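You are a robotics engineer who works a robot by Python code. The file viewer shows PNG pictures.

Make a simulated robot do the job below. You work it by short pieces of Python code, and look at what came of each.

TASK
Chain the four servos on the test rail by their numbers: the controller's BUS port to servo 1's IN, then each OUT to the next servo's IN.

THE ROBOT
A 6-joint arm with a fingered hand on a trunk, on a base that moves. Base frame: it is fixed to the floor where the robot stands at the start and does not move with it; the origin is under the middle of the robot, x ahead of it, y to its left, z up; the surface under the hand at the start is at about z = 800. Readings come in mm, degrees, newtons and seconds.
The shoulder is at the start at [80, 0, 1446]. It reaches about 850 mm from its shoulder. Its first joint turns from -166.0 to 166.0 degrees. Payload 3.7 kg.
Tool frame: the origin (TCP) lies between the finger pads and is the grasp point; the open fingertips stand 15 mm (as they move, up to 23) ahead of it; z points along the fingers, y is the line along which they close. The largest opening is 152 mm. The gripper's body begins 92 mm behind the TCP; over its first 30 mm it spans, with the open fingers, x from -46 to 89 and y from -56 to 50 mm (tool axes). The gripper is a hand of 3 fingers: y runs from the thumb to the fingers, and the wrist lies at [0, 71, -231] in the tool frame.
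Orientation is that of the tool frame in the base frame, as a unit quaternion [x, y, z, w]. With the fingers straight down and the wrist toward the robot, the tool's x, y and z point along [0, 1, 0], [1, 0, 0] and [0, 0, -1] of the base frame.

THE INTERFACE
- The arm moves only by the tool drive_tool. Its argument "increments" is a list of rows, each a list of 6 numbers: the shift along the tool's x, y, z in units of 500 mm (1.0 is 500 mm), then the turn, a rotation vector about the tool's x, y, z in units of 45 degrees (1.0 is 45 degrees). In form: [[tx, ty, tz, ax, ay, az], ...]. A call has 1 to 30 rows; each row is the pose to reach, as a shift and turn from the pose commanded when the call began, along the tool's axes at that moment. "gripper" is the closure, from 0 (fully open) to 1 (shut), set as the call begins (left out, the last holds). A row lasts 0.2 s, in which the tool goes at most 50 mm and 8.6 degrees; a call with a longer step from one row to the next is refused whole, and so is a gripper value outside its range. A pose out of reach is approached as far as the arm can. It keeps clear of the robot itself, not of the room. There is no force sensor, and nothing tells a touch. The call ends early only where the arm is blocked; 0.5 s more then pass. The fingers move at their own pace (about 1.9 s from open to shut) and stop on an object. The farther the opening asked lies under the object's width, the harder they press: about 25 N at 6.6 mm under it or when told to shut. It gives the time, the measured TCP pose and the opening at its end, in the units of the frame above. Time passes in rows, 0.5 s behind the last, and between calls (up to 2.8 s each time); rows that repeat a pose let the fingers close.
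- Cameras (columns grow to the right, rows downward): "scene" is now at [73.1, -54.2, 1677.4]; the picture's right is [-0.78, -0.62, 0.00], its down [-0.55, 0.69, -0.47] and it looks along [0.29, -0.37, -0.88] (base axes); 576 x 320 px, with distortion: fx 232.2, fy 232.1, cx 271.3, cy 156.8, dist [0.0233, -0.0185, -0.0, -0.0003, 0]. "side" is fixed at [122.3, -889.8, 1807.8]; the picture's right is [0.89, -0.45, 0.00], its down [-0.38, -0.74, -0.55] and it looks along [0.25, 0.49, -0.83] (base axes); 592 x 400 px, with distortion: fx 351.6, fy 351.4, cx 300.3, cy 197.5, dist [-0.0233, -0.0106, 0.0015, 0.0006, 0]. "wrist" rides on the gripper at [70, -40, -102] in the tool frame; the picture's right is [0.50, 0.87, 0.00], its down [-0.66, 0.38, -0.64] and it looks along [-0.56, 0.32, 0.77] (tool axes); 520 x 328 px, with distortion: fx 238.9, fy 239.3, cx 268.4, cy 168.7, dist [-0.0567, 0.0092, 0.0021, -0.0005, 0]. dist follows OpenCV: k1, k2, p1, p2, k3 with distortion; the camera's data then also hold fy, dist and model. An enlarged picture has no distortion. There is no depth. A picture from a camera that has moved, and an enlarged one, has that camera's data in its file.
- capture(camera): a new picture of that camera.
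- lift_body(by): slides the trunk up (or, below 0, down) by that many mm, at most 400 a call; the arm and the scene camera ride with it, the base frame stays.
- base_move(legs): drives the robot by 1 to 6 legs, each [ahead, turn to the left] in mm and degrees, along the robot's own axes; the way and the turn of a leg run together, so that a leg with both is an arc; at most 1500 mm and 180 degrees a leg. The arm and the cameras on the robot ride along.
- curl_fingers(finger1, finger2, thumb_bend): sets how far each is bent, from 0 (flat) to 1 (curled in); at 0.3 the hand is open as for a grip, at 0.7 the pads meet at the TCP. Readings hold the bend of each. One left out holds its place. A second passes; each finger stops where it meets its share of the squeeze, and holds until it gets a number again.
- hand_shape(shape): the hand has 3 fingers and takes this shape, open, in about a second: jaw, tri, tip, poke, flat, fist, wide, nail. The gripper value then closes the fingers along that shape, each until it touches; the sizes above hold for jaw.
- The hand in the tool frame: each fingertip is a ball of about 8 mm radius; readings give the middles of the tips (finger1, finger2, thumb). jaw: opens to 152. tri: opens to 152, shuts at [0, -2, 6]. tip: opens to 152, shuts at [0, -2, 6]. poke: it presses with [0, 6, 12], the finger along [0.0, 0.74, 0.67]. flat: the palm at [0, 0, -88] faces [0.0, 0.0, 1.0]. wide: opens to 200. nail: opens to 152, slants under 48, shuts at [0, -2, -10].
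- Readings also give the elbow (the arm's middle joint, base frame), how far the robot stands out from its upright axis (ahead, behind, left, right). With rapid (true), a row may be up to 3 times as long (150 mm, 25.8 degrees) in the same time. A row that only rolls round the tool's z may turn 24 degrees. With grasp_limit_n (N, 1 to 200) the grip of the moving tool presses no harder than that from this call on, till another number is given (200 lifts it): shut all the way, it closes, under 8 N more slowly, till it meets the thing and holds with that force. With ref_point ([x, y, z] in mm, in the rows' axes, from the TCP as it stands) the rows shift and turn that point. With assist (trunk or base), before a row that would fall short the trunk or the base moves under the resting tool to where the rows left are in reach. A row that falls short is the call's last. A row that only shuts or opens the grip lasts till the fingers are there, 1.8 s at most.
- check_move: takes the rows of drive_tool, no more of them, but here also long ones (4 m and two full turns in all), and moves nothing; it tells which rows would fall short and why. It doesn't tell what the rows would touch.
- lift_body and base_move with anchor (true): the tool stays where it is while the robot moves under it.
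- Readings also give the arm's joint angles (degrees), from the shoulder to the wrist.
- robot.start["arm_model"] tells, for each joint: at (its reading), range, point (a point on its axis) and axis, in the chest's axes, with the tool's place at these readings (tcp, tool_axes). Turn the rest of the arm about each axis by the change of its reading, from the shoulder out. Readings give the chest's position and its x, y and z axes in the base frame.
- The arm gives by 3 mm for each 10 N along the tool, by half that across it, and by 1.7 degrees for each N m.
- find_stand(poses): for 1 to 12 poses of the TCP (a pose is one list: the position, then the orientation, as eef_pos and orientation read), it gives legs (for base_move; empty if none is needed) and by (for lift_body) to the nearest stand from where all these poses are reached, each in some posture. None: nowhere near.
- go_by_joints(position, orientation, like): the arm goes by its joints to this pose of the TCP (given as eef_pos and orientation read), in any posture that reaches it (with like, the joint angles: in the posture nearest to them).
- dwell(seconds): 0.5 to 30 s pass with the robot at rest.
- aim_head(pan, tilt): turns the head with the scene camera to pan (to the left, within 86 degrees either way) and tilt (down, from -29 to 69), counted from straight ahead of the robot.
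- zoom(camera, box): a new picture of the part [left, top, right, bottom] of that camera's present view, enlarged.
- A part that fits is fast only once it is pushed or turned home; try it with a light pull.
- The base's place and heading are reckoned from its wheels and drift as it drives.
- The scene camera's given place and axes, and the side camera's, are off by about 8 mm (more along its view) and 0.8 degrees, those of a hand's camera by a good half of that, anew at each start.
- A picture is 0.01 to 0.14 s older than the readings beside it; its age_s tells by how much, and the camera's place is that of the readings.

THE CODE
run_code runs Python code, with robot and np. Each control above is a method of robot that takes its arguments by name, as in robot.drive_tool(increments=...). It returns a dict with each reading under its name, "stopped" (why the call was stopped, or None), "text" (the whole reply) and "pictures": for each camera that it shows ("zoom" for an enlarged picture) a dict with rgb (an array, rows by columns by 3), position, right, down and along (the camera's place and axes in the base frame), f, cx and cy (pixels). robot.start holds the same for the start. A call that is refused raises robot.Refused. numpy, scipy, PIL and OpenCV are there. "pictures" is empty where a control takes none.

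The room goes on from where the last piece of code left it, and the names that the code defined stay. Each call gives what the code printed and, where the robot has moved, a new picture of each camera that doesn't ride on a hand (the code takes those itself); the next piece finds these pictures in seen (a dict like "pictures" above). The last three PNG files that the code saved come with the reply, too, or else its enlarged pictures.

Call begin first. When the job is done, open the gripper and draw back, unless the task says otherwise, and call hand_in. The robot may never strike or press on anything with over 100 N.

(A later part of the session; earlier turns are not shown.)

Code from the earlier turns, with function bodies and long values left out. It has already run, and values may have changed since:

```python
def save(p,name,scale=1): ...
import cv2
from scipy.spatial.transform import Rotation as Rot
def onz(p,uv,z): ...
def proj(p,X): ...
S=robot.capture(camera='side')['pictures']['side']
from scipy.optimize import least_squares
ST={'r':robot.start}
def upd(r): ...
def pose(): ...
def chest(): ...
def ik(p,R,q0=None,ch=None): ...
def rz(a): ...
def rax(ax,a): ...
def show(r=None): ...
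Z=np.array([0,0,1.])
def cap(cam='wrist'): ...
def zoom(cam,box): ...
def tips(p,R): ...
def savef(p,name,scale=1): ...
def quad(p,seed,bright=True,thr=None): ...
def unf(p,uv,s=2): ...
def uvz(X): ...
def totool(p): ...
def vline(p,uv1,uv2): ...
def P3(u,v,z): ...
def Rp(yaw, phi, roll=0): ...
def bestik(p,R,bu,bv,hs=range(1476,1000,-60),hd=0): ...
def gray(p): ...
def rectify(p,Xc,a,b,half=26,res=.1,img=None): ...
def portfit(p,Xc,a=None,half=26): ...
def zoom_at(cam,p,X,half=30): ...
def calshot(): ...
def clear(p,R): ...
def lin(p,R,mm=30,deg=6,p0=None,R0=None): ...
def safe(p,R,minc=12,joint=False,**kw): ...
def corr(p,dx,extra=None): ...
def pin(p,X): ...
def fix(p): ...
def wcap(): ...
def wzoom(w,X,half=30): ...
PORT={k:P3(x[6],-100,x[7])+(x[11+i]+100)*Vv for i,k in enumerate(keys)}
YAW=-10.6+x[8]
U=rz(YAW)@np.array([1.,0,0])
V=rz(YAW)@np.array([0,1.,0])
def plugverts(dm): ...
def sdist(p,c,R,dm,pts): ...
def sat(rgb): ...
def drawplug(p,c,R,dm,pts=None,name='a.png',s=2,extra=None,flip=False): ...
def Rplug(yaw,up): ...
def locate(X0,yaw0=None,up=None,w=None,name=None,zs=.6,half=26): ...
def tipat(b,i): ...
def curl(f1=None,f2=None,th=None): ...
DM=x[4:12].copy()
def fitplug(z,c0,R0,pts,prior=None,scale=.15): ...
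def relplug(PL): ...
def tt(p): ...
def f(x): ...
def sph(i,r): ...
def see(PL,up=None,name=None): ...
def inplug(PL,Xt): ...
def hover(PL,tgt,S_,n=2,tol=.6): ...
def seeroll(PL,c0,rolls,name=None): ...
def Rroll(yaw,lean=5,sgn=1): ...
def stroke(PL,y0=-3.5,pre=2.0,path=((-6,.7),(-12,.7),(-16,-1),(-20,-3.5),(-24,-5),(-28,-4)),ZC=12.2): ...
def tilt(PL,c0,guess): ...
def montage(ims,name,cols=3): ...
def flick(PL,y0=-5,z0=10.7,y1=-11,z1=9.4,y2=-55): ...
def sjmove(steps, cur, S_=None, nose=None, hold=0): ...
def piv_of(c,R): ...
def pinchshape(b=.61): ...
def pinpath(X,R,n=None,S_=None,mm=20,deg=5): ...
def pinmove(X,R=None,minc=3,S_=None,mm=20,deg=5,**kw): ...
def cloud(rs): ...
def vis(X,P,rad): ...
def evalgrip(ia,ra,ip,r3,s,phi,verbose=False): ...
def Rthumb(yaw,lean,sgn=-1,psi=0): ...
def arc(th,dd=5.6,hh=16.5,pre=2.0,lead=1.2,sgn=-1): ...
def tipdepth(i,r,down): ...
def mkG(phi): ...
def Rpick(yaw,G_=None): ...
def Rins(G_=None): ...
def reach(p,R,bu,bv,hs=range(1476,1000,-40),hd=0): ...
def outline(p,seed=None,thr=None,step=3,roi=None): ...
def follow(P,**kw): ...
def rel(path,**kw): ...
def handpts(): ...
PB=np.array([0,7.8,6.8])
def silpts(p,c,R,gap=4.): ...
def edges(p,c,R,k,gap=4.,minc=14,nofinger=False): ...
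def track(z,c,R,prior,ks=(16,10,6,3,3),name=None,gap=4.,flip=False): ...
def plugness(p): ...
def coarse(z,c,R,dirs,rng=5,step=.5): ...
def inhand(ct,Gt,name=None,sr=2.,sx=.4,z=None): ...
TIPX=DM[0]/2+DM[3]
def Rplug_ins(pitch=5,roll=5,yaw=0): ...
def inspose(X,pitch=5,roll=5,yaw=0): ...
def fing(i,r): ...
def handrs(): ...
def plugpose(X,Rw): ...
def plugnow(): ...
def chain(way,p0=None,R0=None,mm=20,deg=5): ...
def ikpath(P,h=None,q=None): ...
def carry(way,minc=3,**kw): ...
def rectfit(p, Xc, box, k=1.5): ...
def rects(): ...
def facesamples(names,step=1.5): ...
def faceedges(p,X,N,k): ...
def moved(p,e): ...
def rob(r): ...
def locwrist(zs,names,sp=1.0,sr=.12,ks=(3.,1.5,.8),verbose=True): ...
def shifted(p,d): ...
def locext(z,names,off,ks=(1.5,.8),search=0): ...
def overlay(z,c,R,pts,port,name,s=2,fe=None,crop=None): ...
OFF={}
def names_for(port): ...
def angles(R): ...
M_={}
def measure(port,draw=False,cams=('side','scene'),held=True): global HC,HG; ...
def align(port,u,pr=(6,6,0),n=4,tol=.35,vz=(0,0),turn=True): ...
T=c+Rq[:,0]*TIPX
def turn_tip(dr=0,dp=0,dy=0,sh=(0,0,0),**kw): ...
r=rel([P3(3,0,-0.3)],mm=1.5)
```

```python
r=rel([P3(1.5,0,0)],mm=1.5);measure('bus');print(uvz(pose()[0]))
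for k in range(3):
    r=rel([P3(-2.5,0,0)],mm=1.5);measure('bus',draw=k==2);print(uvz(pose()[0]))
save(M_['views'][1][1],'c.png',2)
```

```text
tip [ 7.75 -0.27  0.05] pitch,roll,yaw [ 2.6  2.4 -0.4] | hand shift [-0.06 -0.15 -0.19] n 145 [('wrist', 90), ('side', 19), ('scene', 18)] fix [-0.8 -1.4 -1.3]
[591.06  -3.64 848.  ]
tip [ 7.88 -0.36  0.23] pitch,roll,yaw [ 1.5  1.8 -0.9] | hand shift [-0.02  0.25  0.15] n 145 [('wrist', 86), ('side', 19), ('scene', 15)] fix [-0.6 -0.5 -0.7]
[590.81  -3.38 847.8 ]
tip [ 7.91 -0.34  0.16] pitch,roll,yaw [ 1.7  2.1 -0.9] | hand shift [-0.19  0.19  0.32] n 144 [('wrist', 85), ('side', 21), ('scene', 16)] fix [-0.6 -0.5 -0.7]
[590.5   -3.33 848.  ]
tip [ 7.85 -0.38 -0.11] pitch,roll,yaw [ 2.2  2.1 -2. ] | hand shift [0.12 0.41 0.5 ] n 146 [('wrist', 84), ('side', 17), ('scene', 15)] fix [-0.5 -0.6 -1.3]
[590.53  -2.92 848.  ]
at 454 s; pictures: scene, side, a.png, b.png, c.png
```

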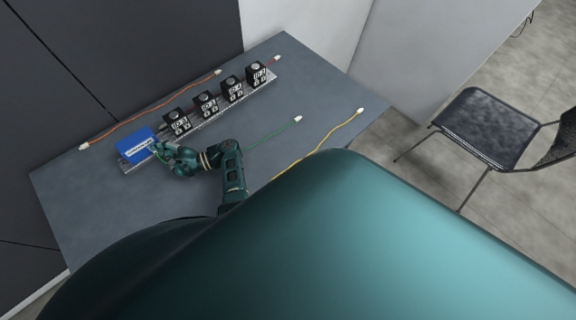

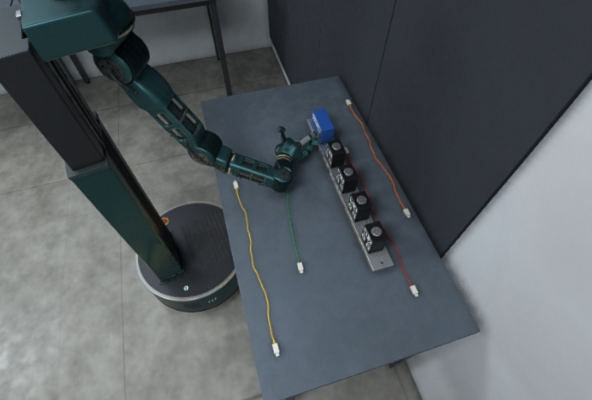

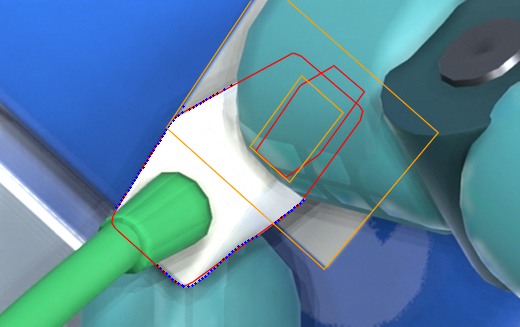

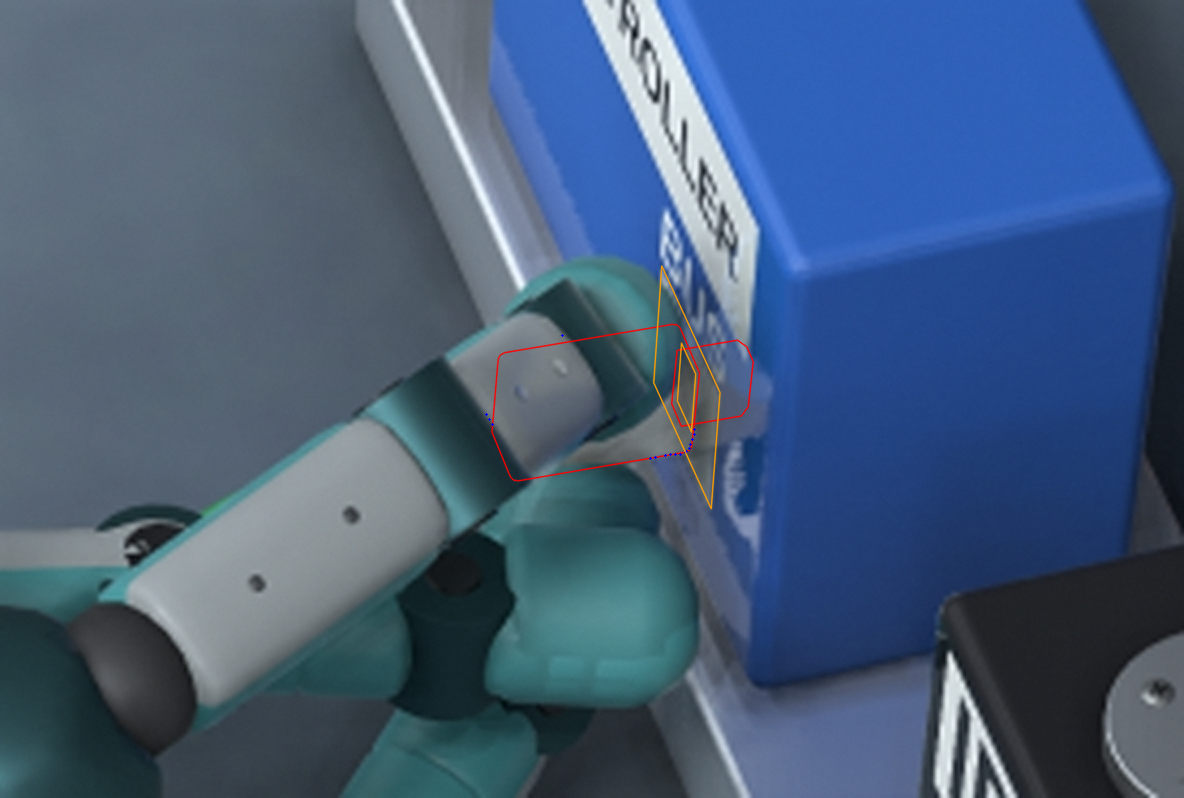

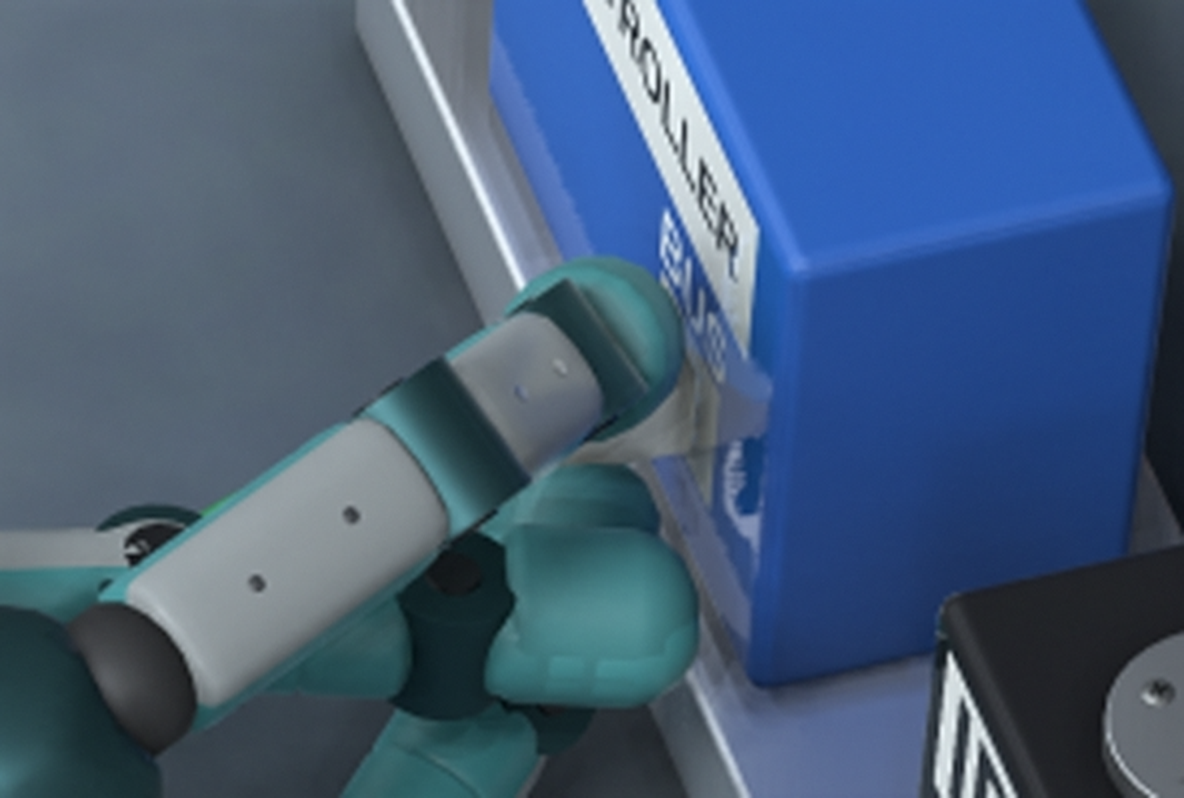

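```python
r=rel([P3(-3.5,0,0)],mm=1.5);measure('bus',draw=True);print(uvz(pose()[0]))
save(M_['views'][1][1],'c.png',2)
r=rel([P3(3.5,0,0)],mm=1.5);measure('bus');print(uvz(pose()[0]))
```

```text
tip [ 7.62 -0.54 -0.02] pitch,roll,yaw [ 2.1  2.1 -3.9] | hand shift [0.02 0.66 1.16] n 142 [('wrist', 77), ('side', 24), ('scene', 15)] fix [-0.3 -1.5 -1.2]
[588.99  -2.28 847.7 ]
tip [ 7.69 -0.53 -0.02] pitch,roll,yaw [ 2.2  2.1 -4. ] | hand shift [-0.06 -0.32 -0.59] n 144 [('wrist', 78), ('side', 19), ('scene', 15)] fix [-1.  -1.2 -2.1]
[590.08  -2.09 848.9 ]
at 457 s; pictures: scene, side, a.png, b.png, c.png
```

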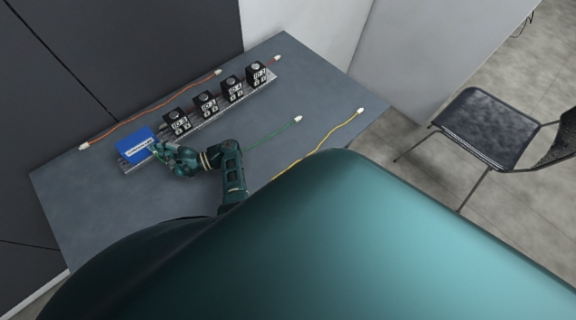

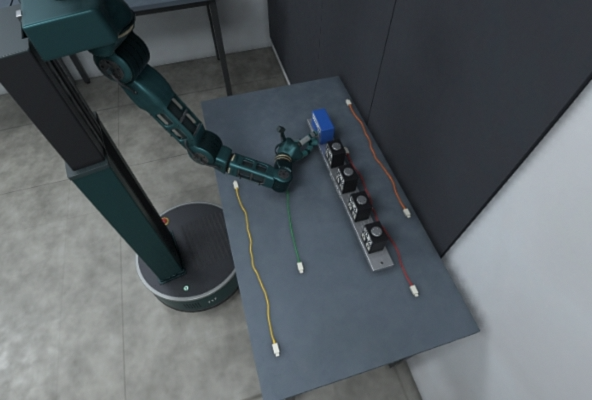

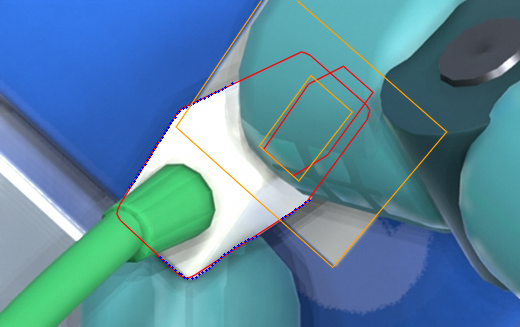

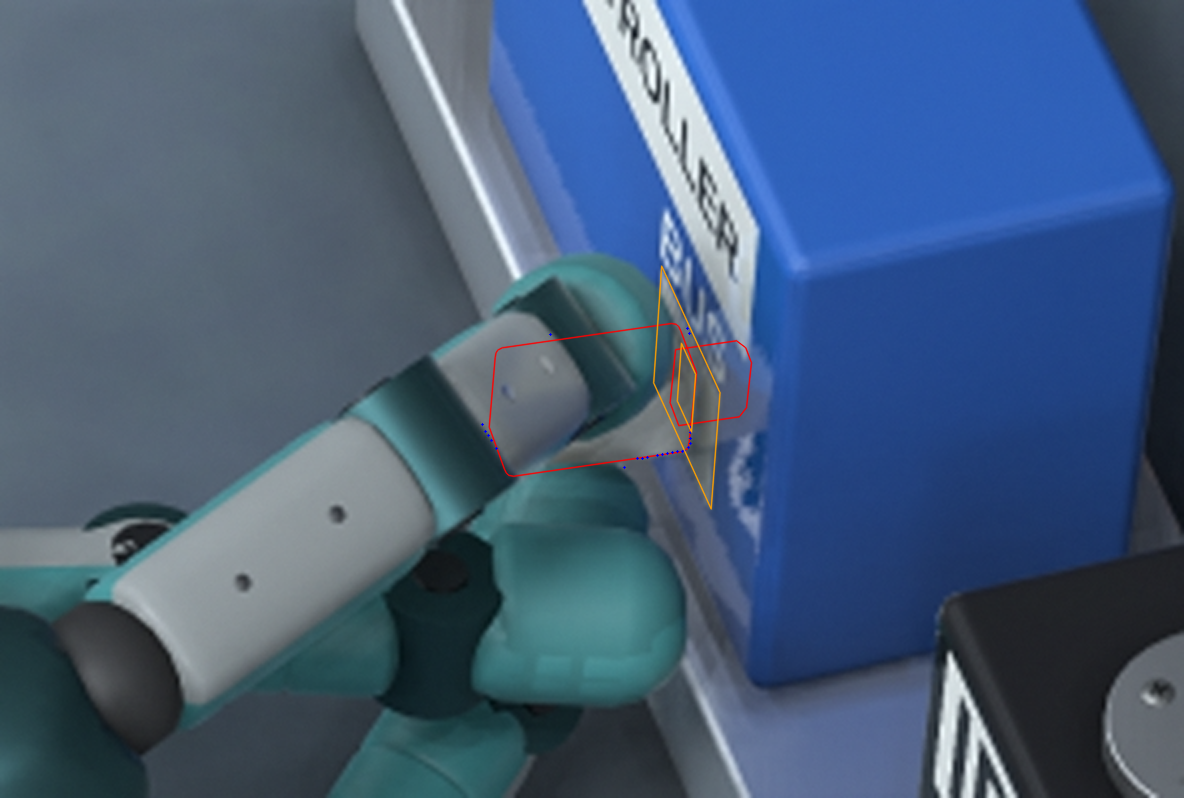

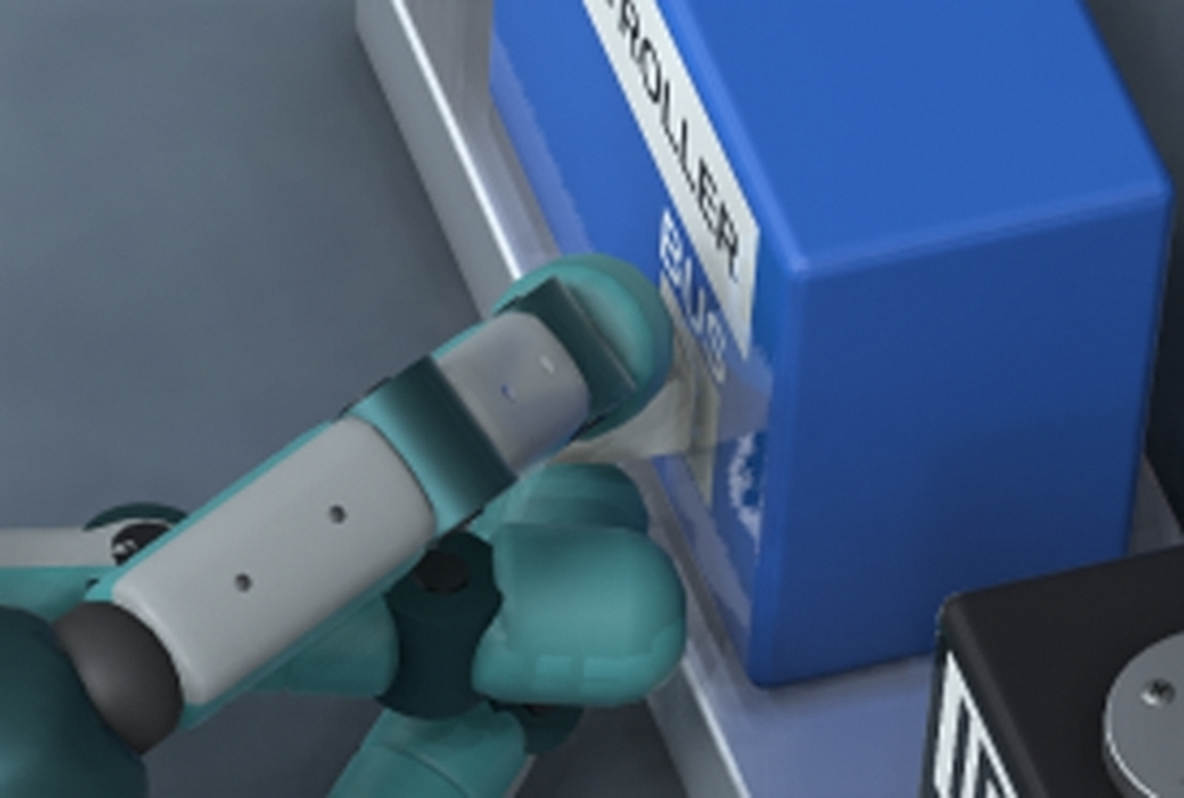

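```python
r=rel([P3(2,-1,0),P3(3.5,-1.2,0),P3(0.5,-1.2,0.3)],mm=1.5);measure('bus')
r=curl(.61,.64);print(r['fingertips'],r['bend'],clear(*pose()))
r=robot.dwell(seconds=.5);upd(r);print(r['fingertips'],r['bend'],clear(*pose()))
save(zoom_at('side',S,PORT['bus']-U*12,30),'a.png',2);save(zoom('wrist',[220,110,330,182]),'b.png',2)
```

```text
tip [ 7.79 -0.43  0.13] pitch,roll,yaw [ 2.3  2.8 -0.9] | hand shift [-0.19 -0.51 -0.39] n 146 [('wrist', 82), ('side', 19), ('scene', 15)] fix [-0.1 -0.2 -1. ]
[[19.3, 11.1, 10.9], [-13.4, 7.5, 9.6], [0.5, 36.2, -11.9]] [0.61, 0.65, 0.78] [ -1.4    4.55 215.55]
[[19.3, 11.1, 10.9], [-13.5, 7.1, 10.6], [0.5, 36.2, -11.9]] [0.61, 0.65, 0.78] [ -0.14   5.38 216.38]
at 460 s; pictures: scene, side, a.png, b.png
```

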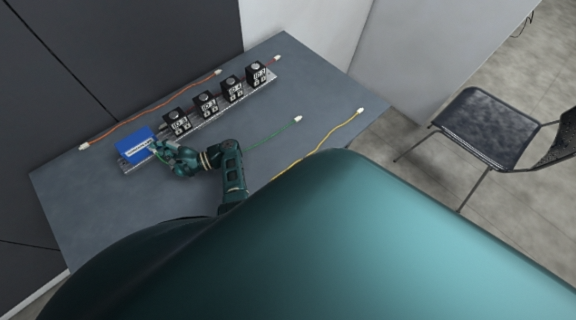

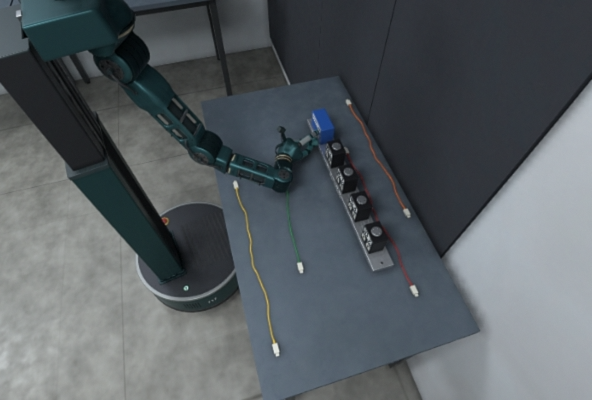

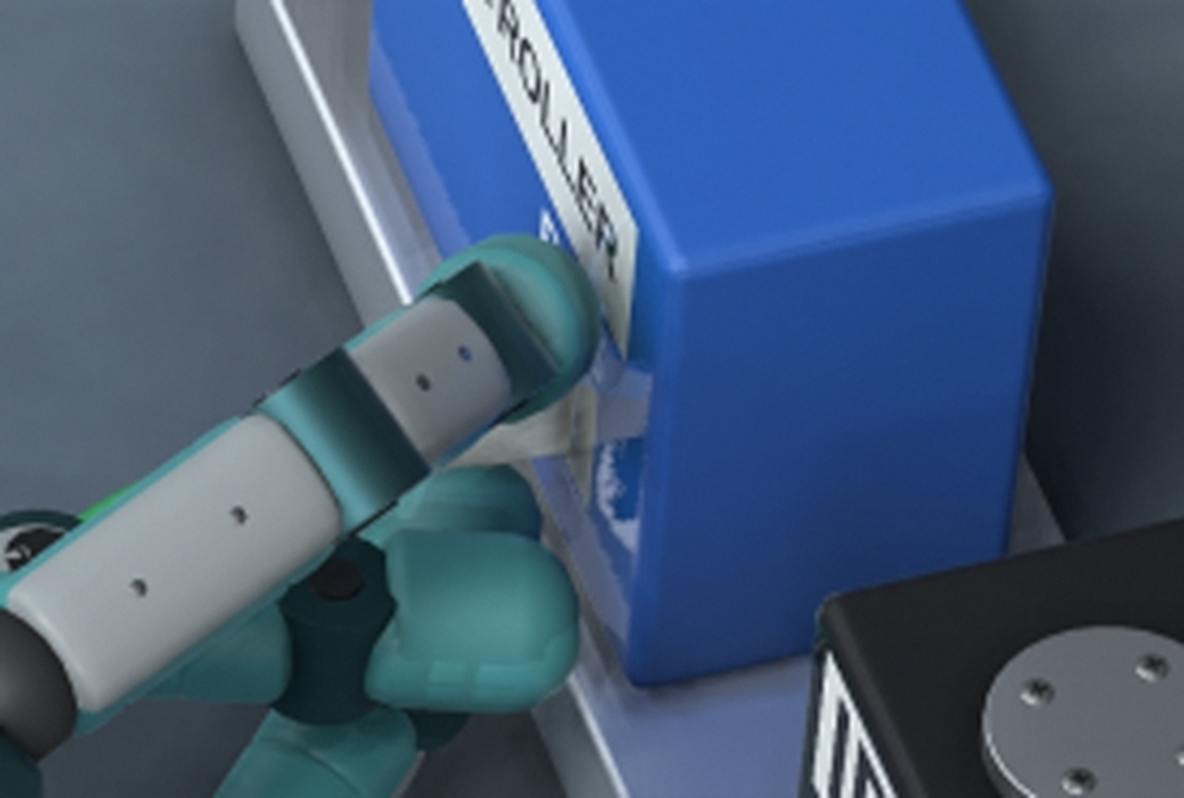

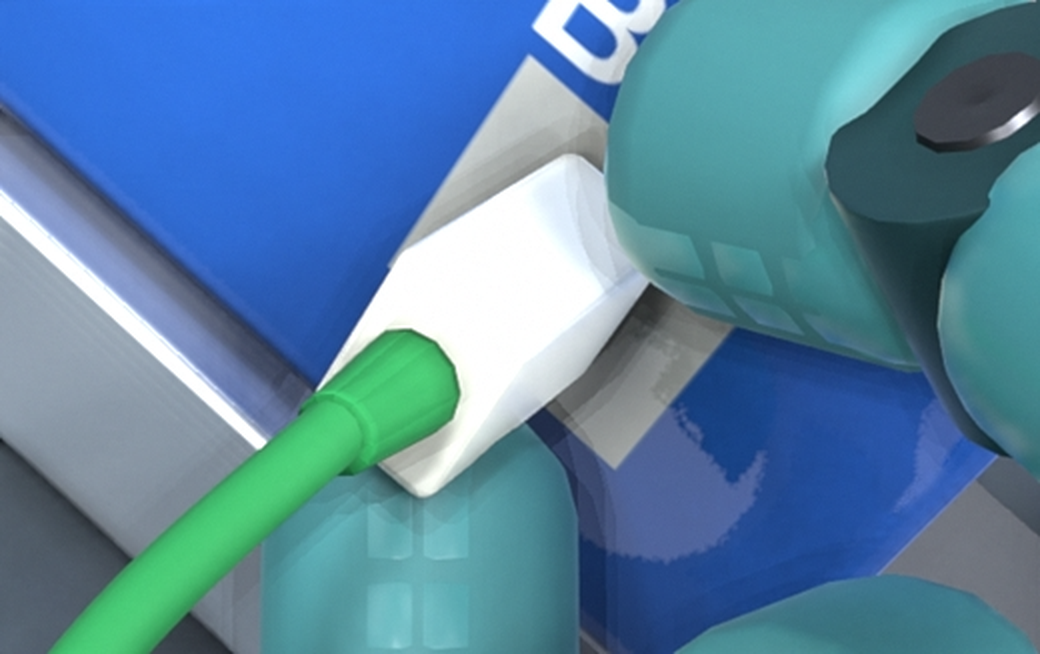

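```python
dR=rax(U,-3)
r=rel([(P3(-1,-5,0),dR),(P3(-4,-16,1),dR),(P3(-20,-30,8),dR),(P3(-45,-40,35),dR)],mm=6)
print(r['fingertips'],clear(*pose()))
save(zoom_at('side',S,PORT['bus']-U*12,30),'a.png',2);w=wcap();save(wzoom(w,PORT['bus']-U*12,26),'b.png',2)
save(zoom_at('scene',cap('scene'),PORT['bus']-U*12,30),'c.png',2)
```

```text
[[21.6, 11.7, 5.9], [-16.9, 10.1, 6.6], [0.5, 36.2, -11.9]] [ 31.89  50.56 260.97]
at 464 s; pictures: scene, side, a.png, b.png, c.png
```

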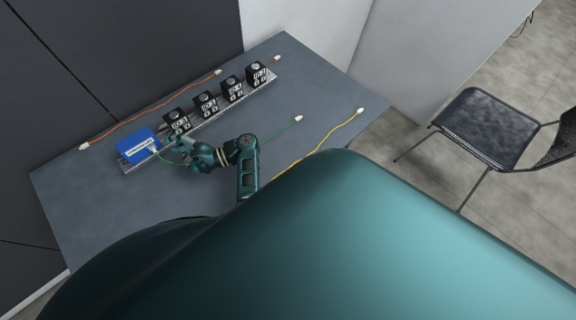

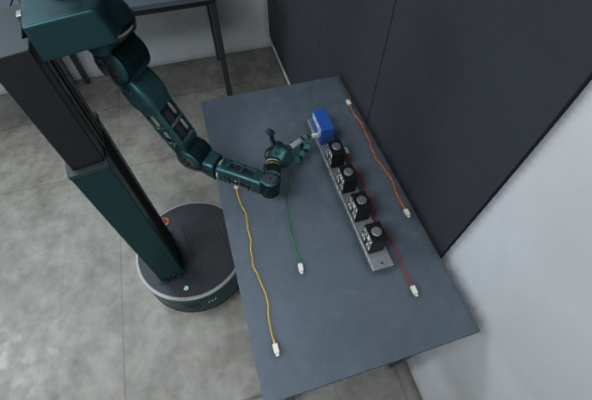

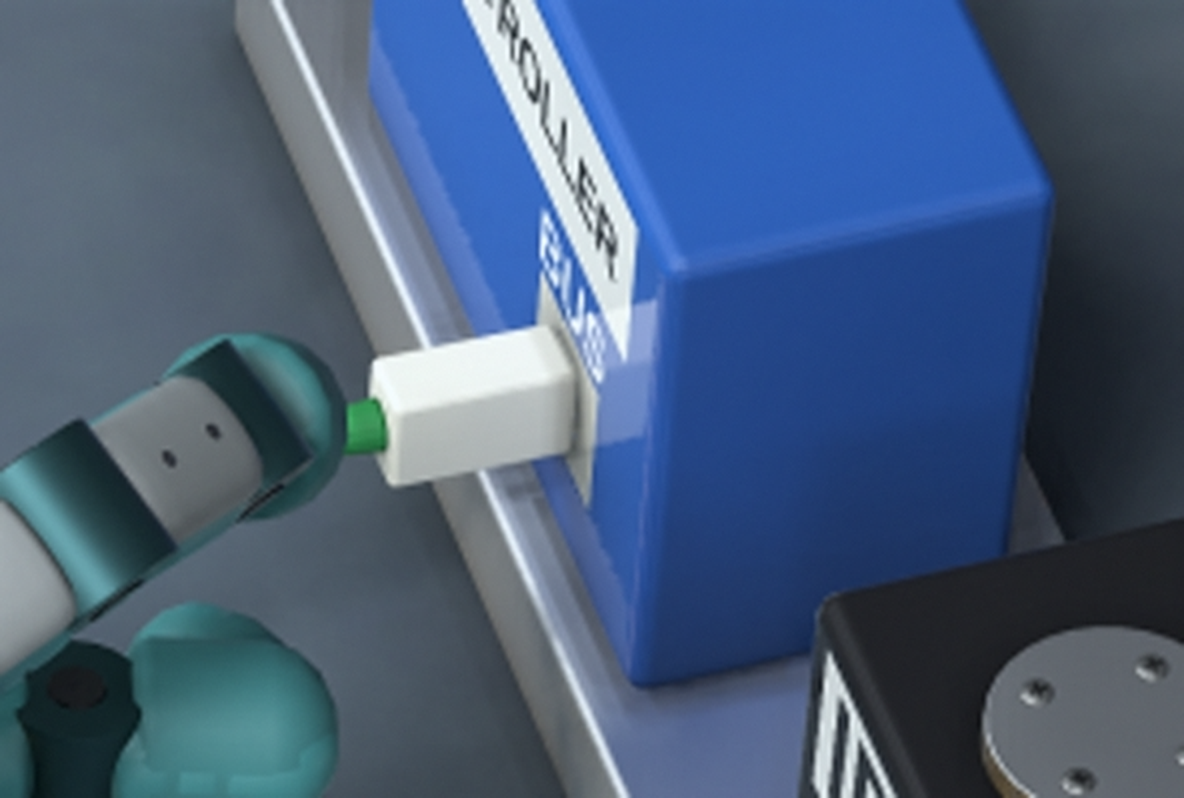

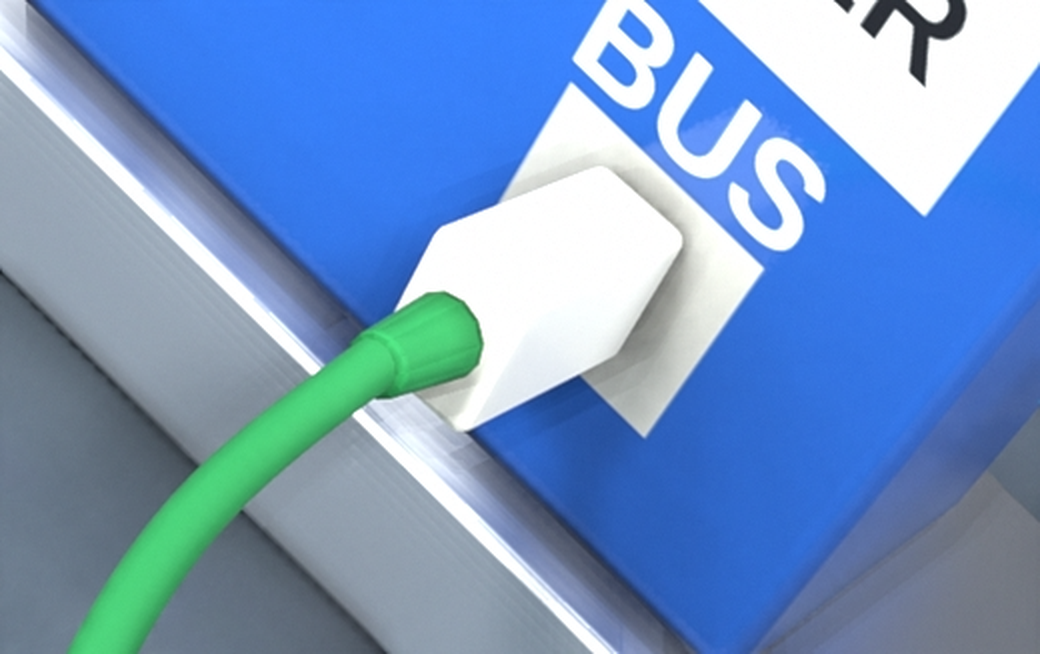

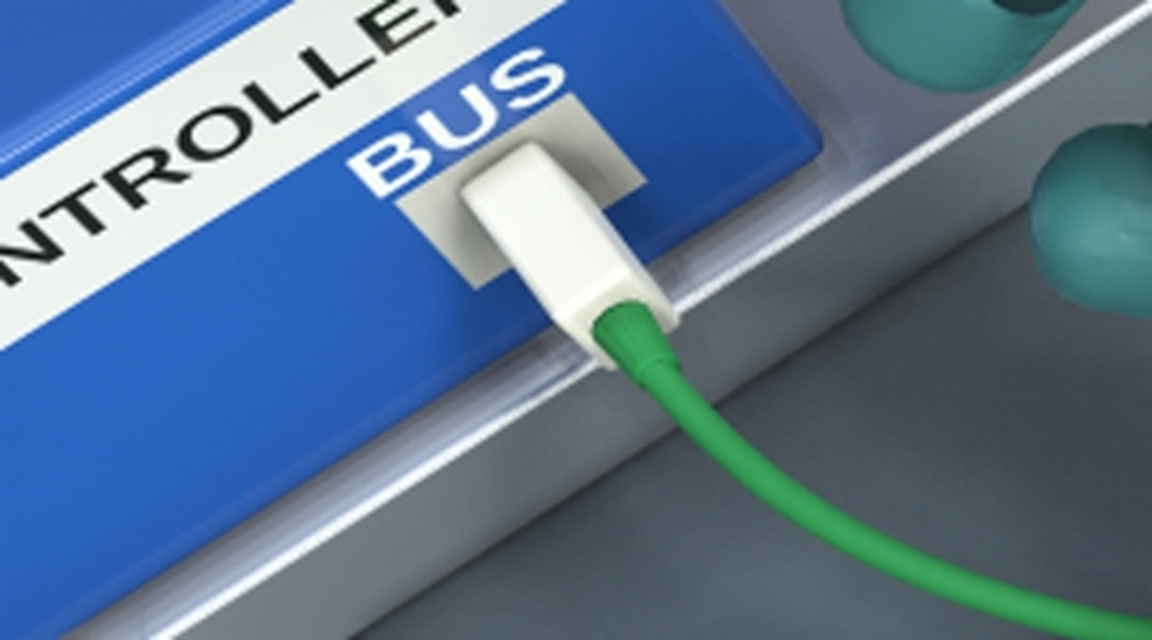

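```python
def seated(port,wrist=True,draw=False,cams=('side','scene')):
    names=names_for(port);views=[]
    R=Rplug_ins(0,0,0);c=PORT[port]+U*(DM[3]-TIPX) if False else PORT[port]+U*(7.85-TIPX)
    if wrist:
        w=wcap();Lc=[c_+V*(b[0]+b[1])/2+Z*35 for n,c_,b in rects() if n=='L'+port[0]][0]
        uv=proj(w,[Lc+V*a+Z*b for a in((-47,47) if port=='bus' else (-32,32)) for b in(-50,14)]);bx=np.clip([*uv.min(0),*uv.max(0)],0,[520,328,520,328])
        zw=fix(zoom('wrist',bx));e,ob=locwrist([zw],names,verbose=False);views.append(('wrist',moved(wzoom(w,c,26),e),.15))
    for cam in cams:
        p=S if cam=='side' else cap('scene');z=zoom_at(cam,shifted(p,OFF[cam]*p['f']),PORT[port]-U*12,30)
        d,n=locext(z,names,OFF[cam],ks=(2.5,1.2,.8))
        if n>25: OFF[cam]=d;views.append((cam,shifted(z,d*z['f']),.25))
    c0=c.copy();R0=R.copy()
    for kk in (1.5,1.,.6):
        ob2=[]
        for nm,z,sg in views:
            mm=np.linalg.norm(c-z['position'])/z['f'];pts=edges(z,c,R,max(2.5,kk/mm),gap=4 if nm=='wrist' else 2.5,nofinger=True)
            if len(pts)>3: ob2.append((nm,z,mm,max(sg,kk/4),pts))
        def f(x):
            Rr=Rot.from_rotvec(np.radians(x[3:])).as_matrix()@R;cc=c+x[:3]
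            return np.concatenate([rob(sdist(z,cc,Rr,DM,pts)*mm/sg)*.7 for nm,z,mm,sg,pts in ob2]+[(cc+Rr[:,0]*TIPX-c0-U*TIPX)@np.c_[U,V,Z]/np.array([3,.5,.5]),np.degrees(Rot.from_matrix(Rr@R0.T).as_rotvec())/3])
        s=least_squares(f,np.zeros(6));c=c+s.x[:3];R=Rot.from_rotvec(np.radians(s.x[3:])).as_matrix()@R
    tip=uvz(c+R[:,0]*TIPX-PORT[port]);print(port,'seated tip',tip,'pitch,roll,yaw',np.round(angles(R),1),[(o[0],len(o[4])) for o in ob2])
    if draw:
        for (nm,z,_),fn in zip(views,['a.png','b.png','c.png']):
            pts=[o[4] for o in ob2 if o[0]==nm];overlay(z,c,R,pts[0] if pts else None,port,fn,s=1)
    return tip
seated('bus',draw=True)
```

```text
bus seated tip [ 7.31 -0.3   0.36] pitch,roll,yaw [ 1.2  3.7 -0.5] [('wrist', 5), ('side', 85), ('scene', 38)]
at 464 s; pictures: a.png, b.png, c.png
```

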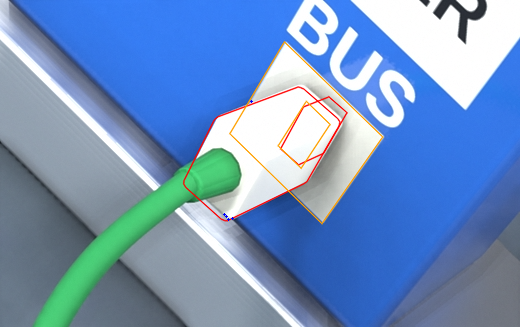

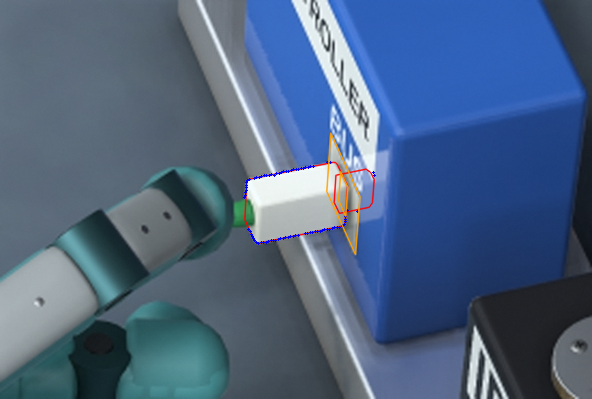

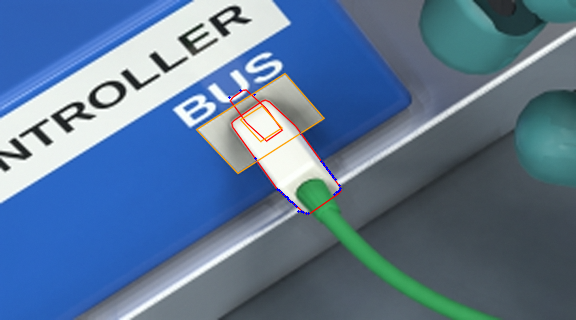

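```python
OD=dict(R=np.eye(3),t=np.zeros(3))
def pose():
    r=ST['r'];return OD['R']@np.array(r['eef_pos'],float)+OD['t'],OD['R']@Rot.from_quat(r['orientation']).as_matrix()
def chest():
    r=ST['r'];return OD['R']@np.array(r['chest position'],float)+OD['t'],OD['R']@np.array(r['chest axes'],float).T
def odfix(p,cam):
    p=dict(p)
    if cam!='side':
        p['position']=OD['R']@np.array(p['position'],float)+OD['t']
        for k in('right','down','along'):p[k]=OD['R']@np.array(p[k],float)
    p['tool']=pose();return p
def cap(cam='wrist'): return odfix(robot.capture(camera=cam)['pictures'][cam],cam)
def zoom(cam,box): return odfix(robot.zoom(camera=cam,box=[int(round(b)) for b in box])['pictures']['zoom'],cam)
def stand():
    c,R=chest();return np.round(uvz(c),1),round(np.degrees(np.arctan2(R[1,0],R[0,0]))-YAW,2)
print(stand())
r=rel([P3(-40,0,40),P3(-80,0,90)],mm=25);r=upd(robot.lift_body(by=70));show()
HC0=np.array([0.3,5.5,17.]);HG0=np.array([[0,1,0],[.53,0,.848],[.848,0,-.53]]);HC,HG=HC0.copy(),HG0.copy()
PB=np.array([0,7.8,6.8])
def pickpose(u,v,yaw,z=808.8,phi=55):
    R=Rp(yaw,phi,0);return P3(u,v,z)-R@PB,R
T={'g2':pickpose(420,-500,-90),'y1':pickpose(283,-104,90),'y2':pickpose(286,-666,-90)}
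for k in('1in','1out','2in','2out','3in','3out','4in'): T[k]=inspose(PORT[k]+U*8,7,2.5)
for st in [(0,-300,0),(0,-380,0),(0,-450,0),(0,-520,0),(-60,-450,0),(50,-450,0)]:
    print(st,{k:(lambda o:(o[-1][0],o[0][0]) if o else None)(reach(*T[k],st[0],st[1],hs=range(1436,1100,-40),hd=st[2])) for k in T})
```

```text
(array([  -0.5,   -1. , 1270.3]), np.float64(10.03))
Traceback (most recent call last):
  File "code101", line 17, in <module>
    r=rel([P3(-40,0,40),P3(-80,0,90)],mm=25);r=upd(robot.lift_body(by=70));show()
  File "code67", line 17, in rel
    if 'out of' in r['text'] or 'short' in r['text']: raise Exception(r['text'][250:700])
                                                      ^^^^^^^^^^^^^^^^^^^^^^^^^^^^^^^^^^^
Exception: 3, 93.5, -115.2, 23.0]
elbow: [121.3, -56.7, 933.5]
out of reach, approached as far as the arm can: row 6 (row 6: joint 5 at its end (1 is at the shoulder); short by 12.0 mm and 0.0 degrees)
joints allow a turn about the tool's z of: [160.0, 0.0]
trunk travel left (down, up): [-631.0, 209.0]
robot x, y, heading: [-1.2, 5.2, 0.3]
stands out: [485.0, 268.0, 304.0, 324.0]
chest position: [-0.3, -0.0, 1270.1]
chest axes: [[1.0, 0.0, 0.0004], [0.0, 1.
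at 465 s; pictures: scene, side
```

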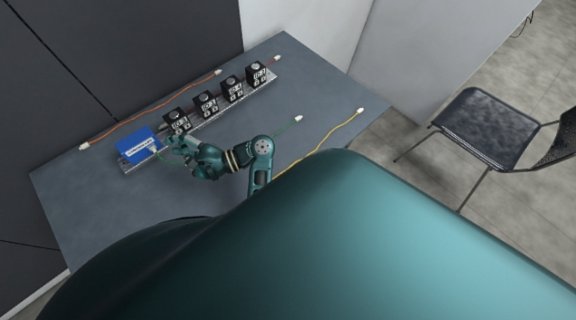

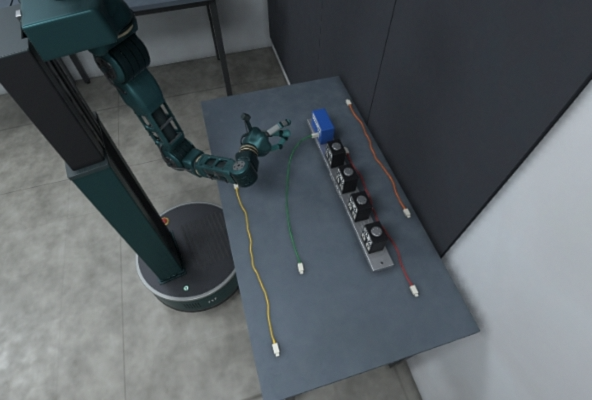

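```python
r=upd(robot.lift_body(by=70));show();print(uvz(pose()[0]),clear(*pose()))
HC0=np.array([0.3,5.5,17.]);HG0=np.array([[0,1,0],[.53,0,.848],[.848,0,-.53]]);HC,HG=HC0.copy(),HG0.copy()
PB=np.array([0,7.8,6.8])
def pickpose(u,v,yaw,z=808.8,phi=55):
    R=Rp(yaw,phi,0);return P3(u,v,z)-R@PB,R
T={'g2':pickpose(420,-500,-90),'y1':pickpose(283,-104,90),'y2':pickpose(286,-666,-90)}
for k in('1in','1out','2in','2out','3in','3out','4in'): T[k]=inspose(PORT[k]+U*8,7,2.5)
for st in [(0,-300,0),(0,-380,0),(0,-450,0),(0,-520,0),(-60,-450,0),(50,-450,0)]:
    print(st,{k:(lambda o:(o[-1][0],o[0][0]) if o else None)(reach(*T[k],st[0],st[1],hs=range(1436,1100,-40),hd=st[2])) for k in T})
```

```text
t 466.5 pos [460.0, -125.7, 1035.5] q [0.732, 0.134, 0.659, -0.108] open 21.0 J [55.0, 6.0, 0.0, 103.8, 93.5, -115.2, 22.6] chest [0.6, 0.3, 1339.8]
[ 474.86  -43.68 1035.5 ] [183.07 171.61 331.44]
(0, -300, 0) {'g2': (1276, 1436), 'y1': (1276, 1436), 'y2': (1236, 1436), '1in': (1116, 1316), '1out': (1116, 1316), '2in': (1236, 1236), '2out': None, '3in': (1116, 1356), '3out': (1116, 1356), '4in': (1116, 1276)}
(0, -380, 0) {'g2': (1276, 1436), 'y1': (1276, 1436), 'y2': (1276, 1436), '1in': (1116, 1356), '1out': (1116, 1356), '2in': (1116, 1276), '2out': (1116, 1236), '3in': (1116, 1316), '3out': (1116, 1356), '4in': (1116, 1316)}
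(0, -450, 0) {'g2': (1316, 1436), 'y1': (1236, 1436), 'y2': (1276, 1436), '1in': (1116, 1356), '1out': (1116, 1356), '2in': (1116, 1316), '2out': (1116, 1276), '3in': (1116, 1316), '3out': (1116, 1316), '4in': (1116, 1356)}
(0, -520, 0) {'g2': (1316, 1436), 'y1': (1236, 1436), 'y2': (1276, 1436), '1in': (1116, 1316), '1out': (1116, 1316), '2in': (1116, 1316), '2out': (1116, 1316), '3in': (1116, 1276), '3out': (1116, 1316), '4in': (1116, 1356)}
(-60, -450, 0) {'g2': (1276, 1396), 'y1': (1236, 1436), 'y2': (1276, 1436), '1in': (1116, 1276), '1out': (1116, 1276), '2in': (1116, 1236), '2out': (1116, 1236), '3in': (1116, 1276), '3out': (1116, 1276), '4in': (1116, 1276)}
(50, -450, 0) {'g2': (1316, 1436), 'y1': (1236, 1436), 'y2': None, '1in': (1116, 1356), '1out': (1116, 1356), '2in': (1116, 1356), '2out': (1116, 1316), '3in': (1116, 1356), '3out': (1116, 1356), '4in': (1116, 1356)}
at 467 s; pictures: scene, side
```

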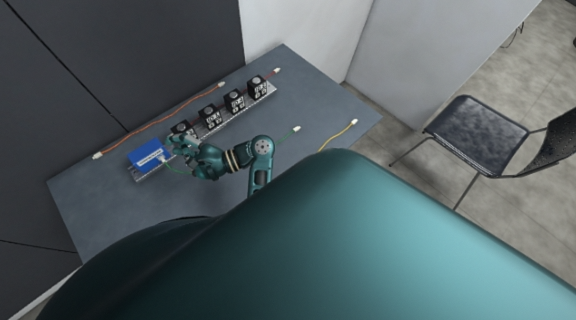

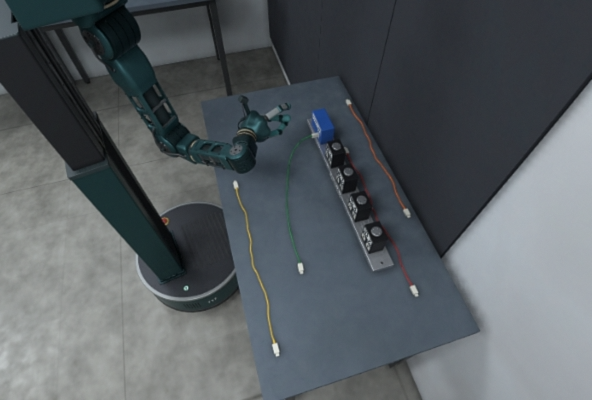

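```python
sd=cap('side');sc=cap('scene')
for px in [(201,101),(338,77),(480,331),(262,399)]: print('corner',uvz(onz(S,np.array(px,float),800)))
for px in [(135,250),(240,255),(190,313),(190,203)]: print('base',uvz(onz(S,np.array(px,float),300)))
for px in [(424,133),(463,95),(490,175),(393,165),(455,212)]: print('chair',uvz(onz(sc,np.array(px,float),450)),uvz(onz(sc,np.array(px,float),0)))
save(sd,'a.png',2);print(ST['r']['stands out'])
```

```text
corner [209.53 369.32 800.  ]
corner [816.5  347.99 800.  ]
corner [ 815.55 -787.04  800.  ]
corner [ 200.68 -770.03  800.  ]
base [-265.81   39.34  300.  ]
base [ 203.56 -128.76  300.  ]
base [ -53.61 -329.12  300.  ]
base [ 16.53 227.31 300.  ]
chair [   60.32 -1195.5    450.  ] [   51.85 -1658.43     0.  ]
chair [   53.57 -1636.53   450.  ] [   42.39 -2276.29     0.  ]
chair [ -312.08 -1219.61   450.  ] [ -469.86 -1692.22     0.  ]
chair [  57.98 -889.8   450.  ] [   48.57 -1230.17    -0.  ]
chair [-287.76 -899.48  450.  ] [ -435.78 -1243.73     0.  ]
[485.0, 268.0, 304.0, 325.0]
at 467 s; pictures: a.png
```

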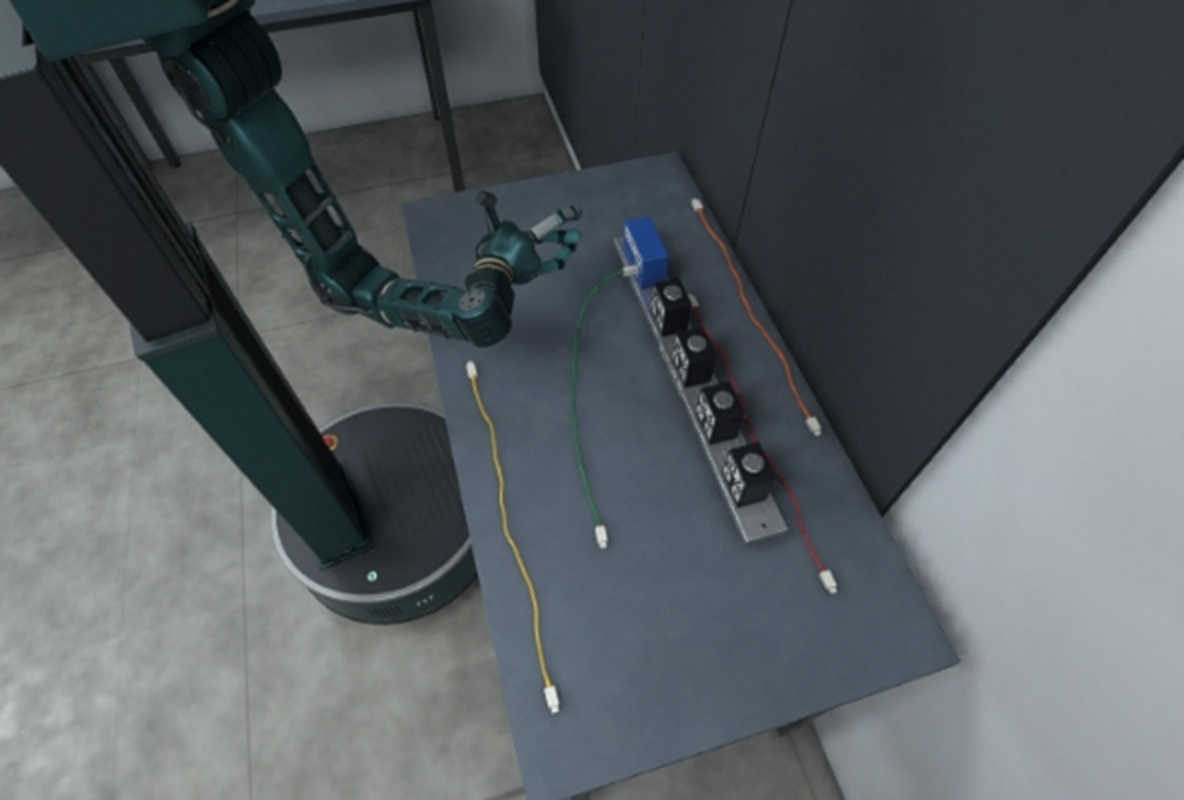

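```python
def goto(u,v,hd=0,back=True):
    c,h=stand();d=np.array([u,v])-c[:2];a=np.degrees(np.arctan2(d[1],d[0]));L=np.linalg.norm(d)
    wrap=lambda x:(x+180)%360-180
    if back: a=wrap(a+180);L=-L
    legs=[[0,float(wrap(a-h))],[float(L),0],[0,float(wrap(hd-a))]];print(legs)
    r=upd(robot.base_move(legs=legs));print(r['robot x, y, heading'],stand());return r
r=goto(20,-470);print(r['text'][:600])
r=upd(robot.aim_head(pan=0,tilt=55))
```

```text
[[0, 82.34378480739429], [-470.8040038062548, 0], [0, -92.37378480739432]]
[-56.1, -479.4, -9.1] (array([  30.9, -483.2, 1340.5]), np.float64(1.09))
time_s: 476.6
eef_pos: [381.8, -675.4, 1035.1]
orientation: [0.74, 0.077, 0.666, -0.057]
opening: 21.0
shape: fingers
bend: [0.61, 0.64, 0.78]
fingertips: [[21.6, 11.7, 5.9], [-16.9, 10.1, 6.6], [0.5, 36.2, -11.9]]
joint angles: [55.0, 6.0, 0.0, 103.9, 93.5, -115.2, 22.7]
elbow: [59.3, -555.0, 1004.7]
trunk travel left (down, up): [-701.0, 139.0]
robot x, y, heading: [-56.1, -479.4, -9.1]
stands out: [485.0, 268.0, 304.0, 325.0]
chest position: [-53.7, -481.2, 1340.5]
chest axes: [[0.9879, -0.1553, 0.0001], [0.1553, 0.9879, 0.0001], [-0.0001, -0.0001, 1.0]]
head pan, tilt: [-51.6, 62.1]
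at 478 s; pictures: scene, side
```

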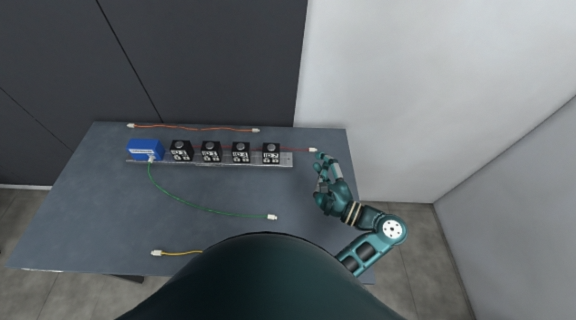

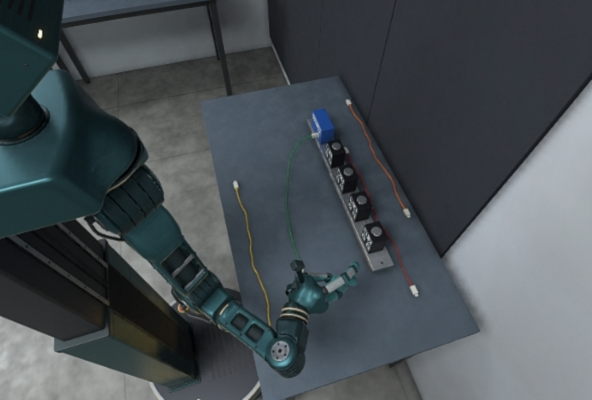

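```python
def viewpose(v,du=-130,z=930,pitch=20):
    R=Rplug_ins(pitch,6,0)@HG0.T;return P3(617.9+du,v,z),R
p,R=viewpose(-400);print(ik(p,R),clear(p,R))
r=safe(p,R,minc=30);show()
w=wcap();img=w['rgb'].copy()
for k in PORT:
    x=proj(w,PORT[k]);cv2.circle(img,tuple(int(a) for a in x),2,(255,0,0),-1)
save(dict(rgb=img),'a.png',2)
```

```text
(array([ 24.14,  -7.32,   0.  , 105.89,  79.66, -99.29,  24.47]), 2.546558349377854e-13) [ 86.63 112.71 313.11]
t 480.2 pos [410.8, -479.4, 927.8] q [0.81, 0.129, 0.553, -0.148] open 21.0 J [24.3, -7.1, 0.0, 105.5, 79.5, -99.5, 24.3] chest [-53.7, -480.9, 1340.5]
at 480 s; pictures: scene, side, a.png
```

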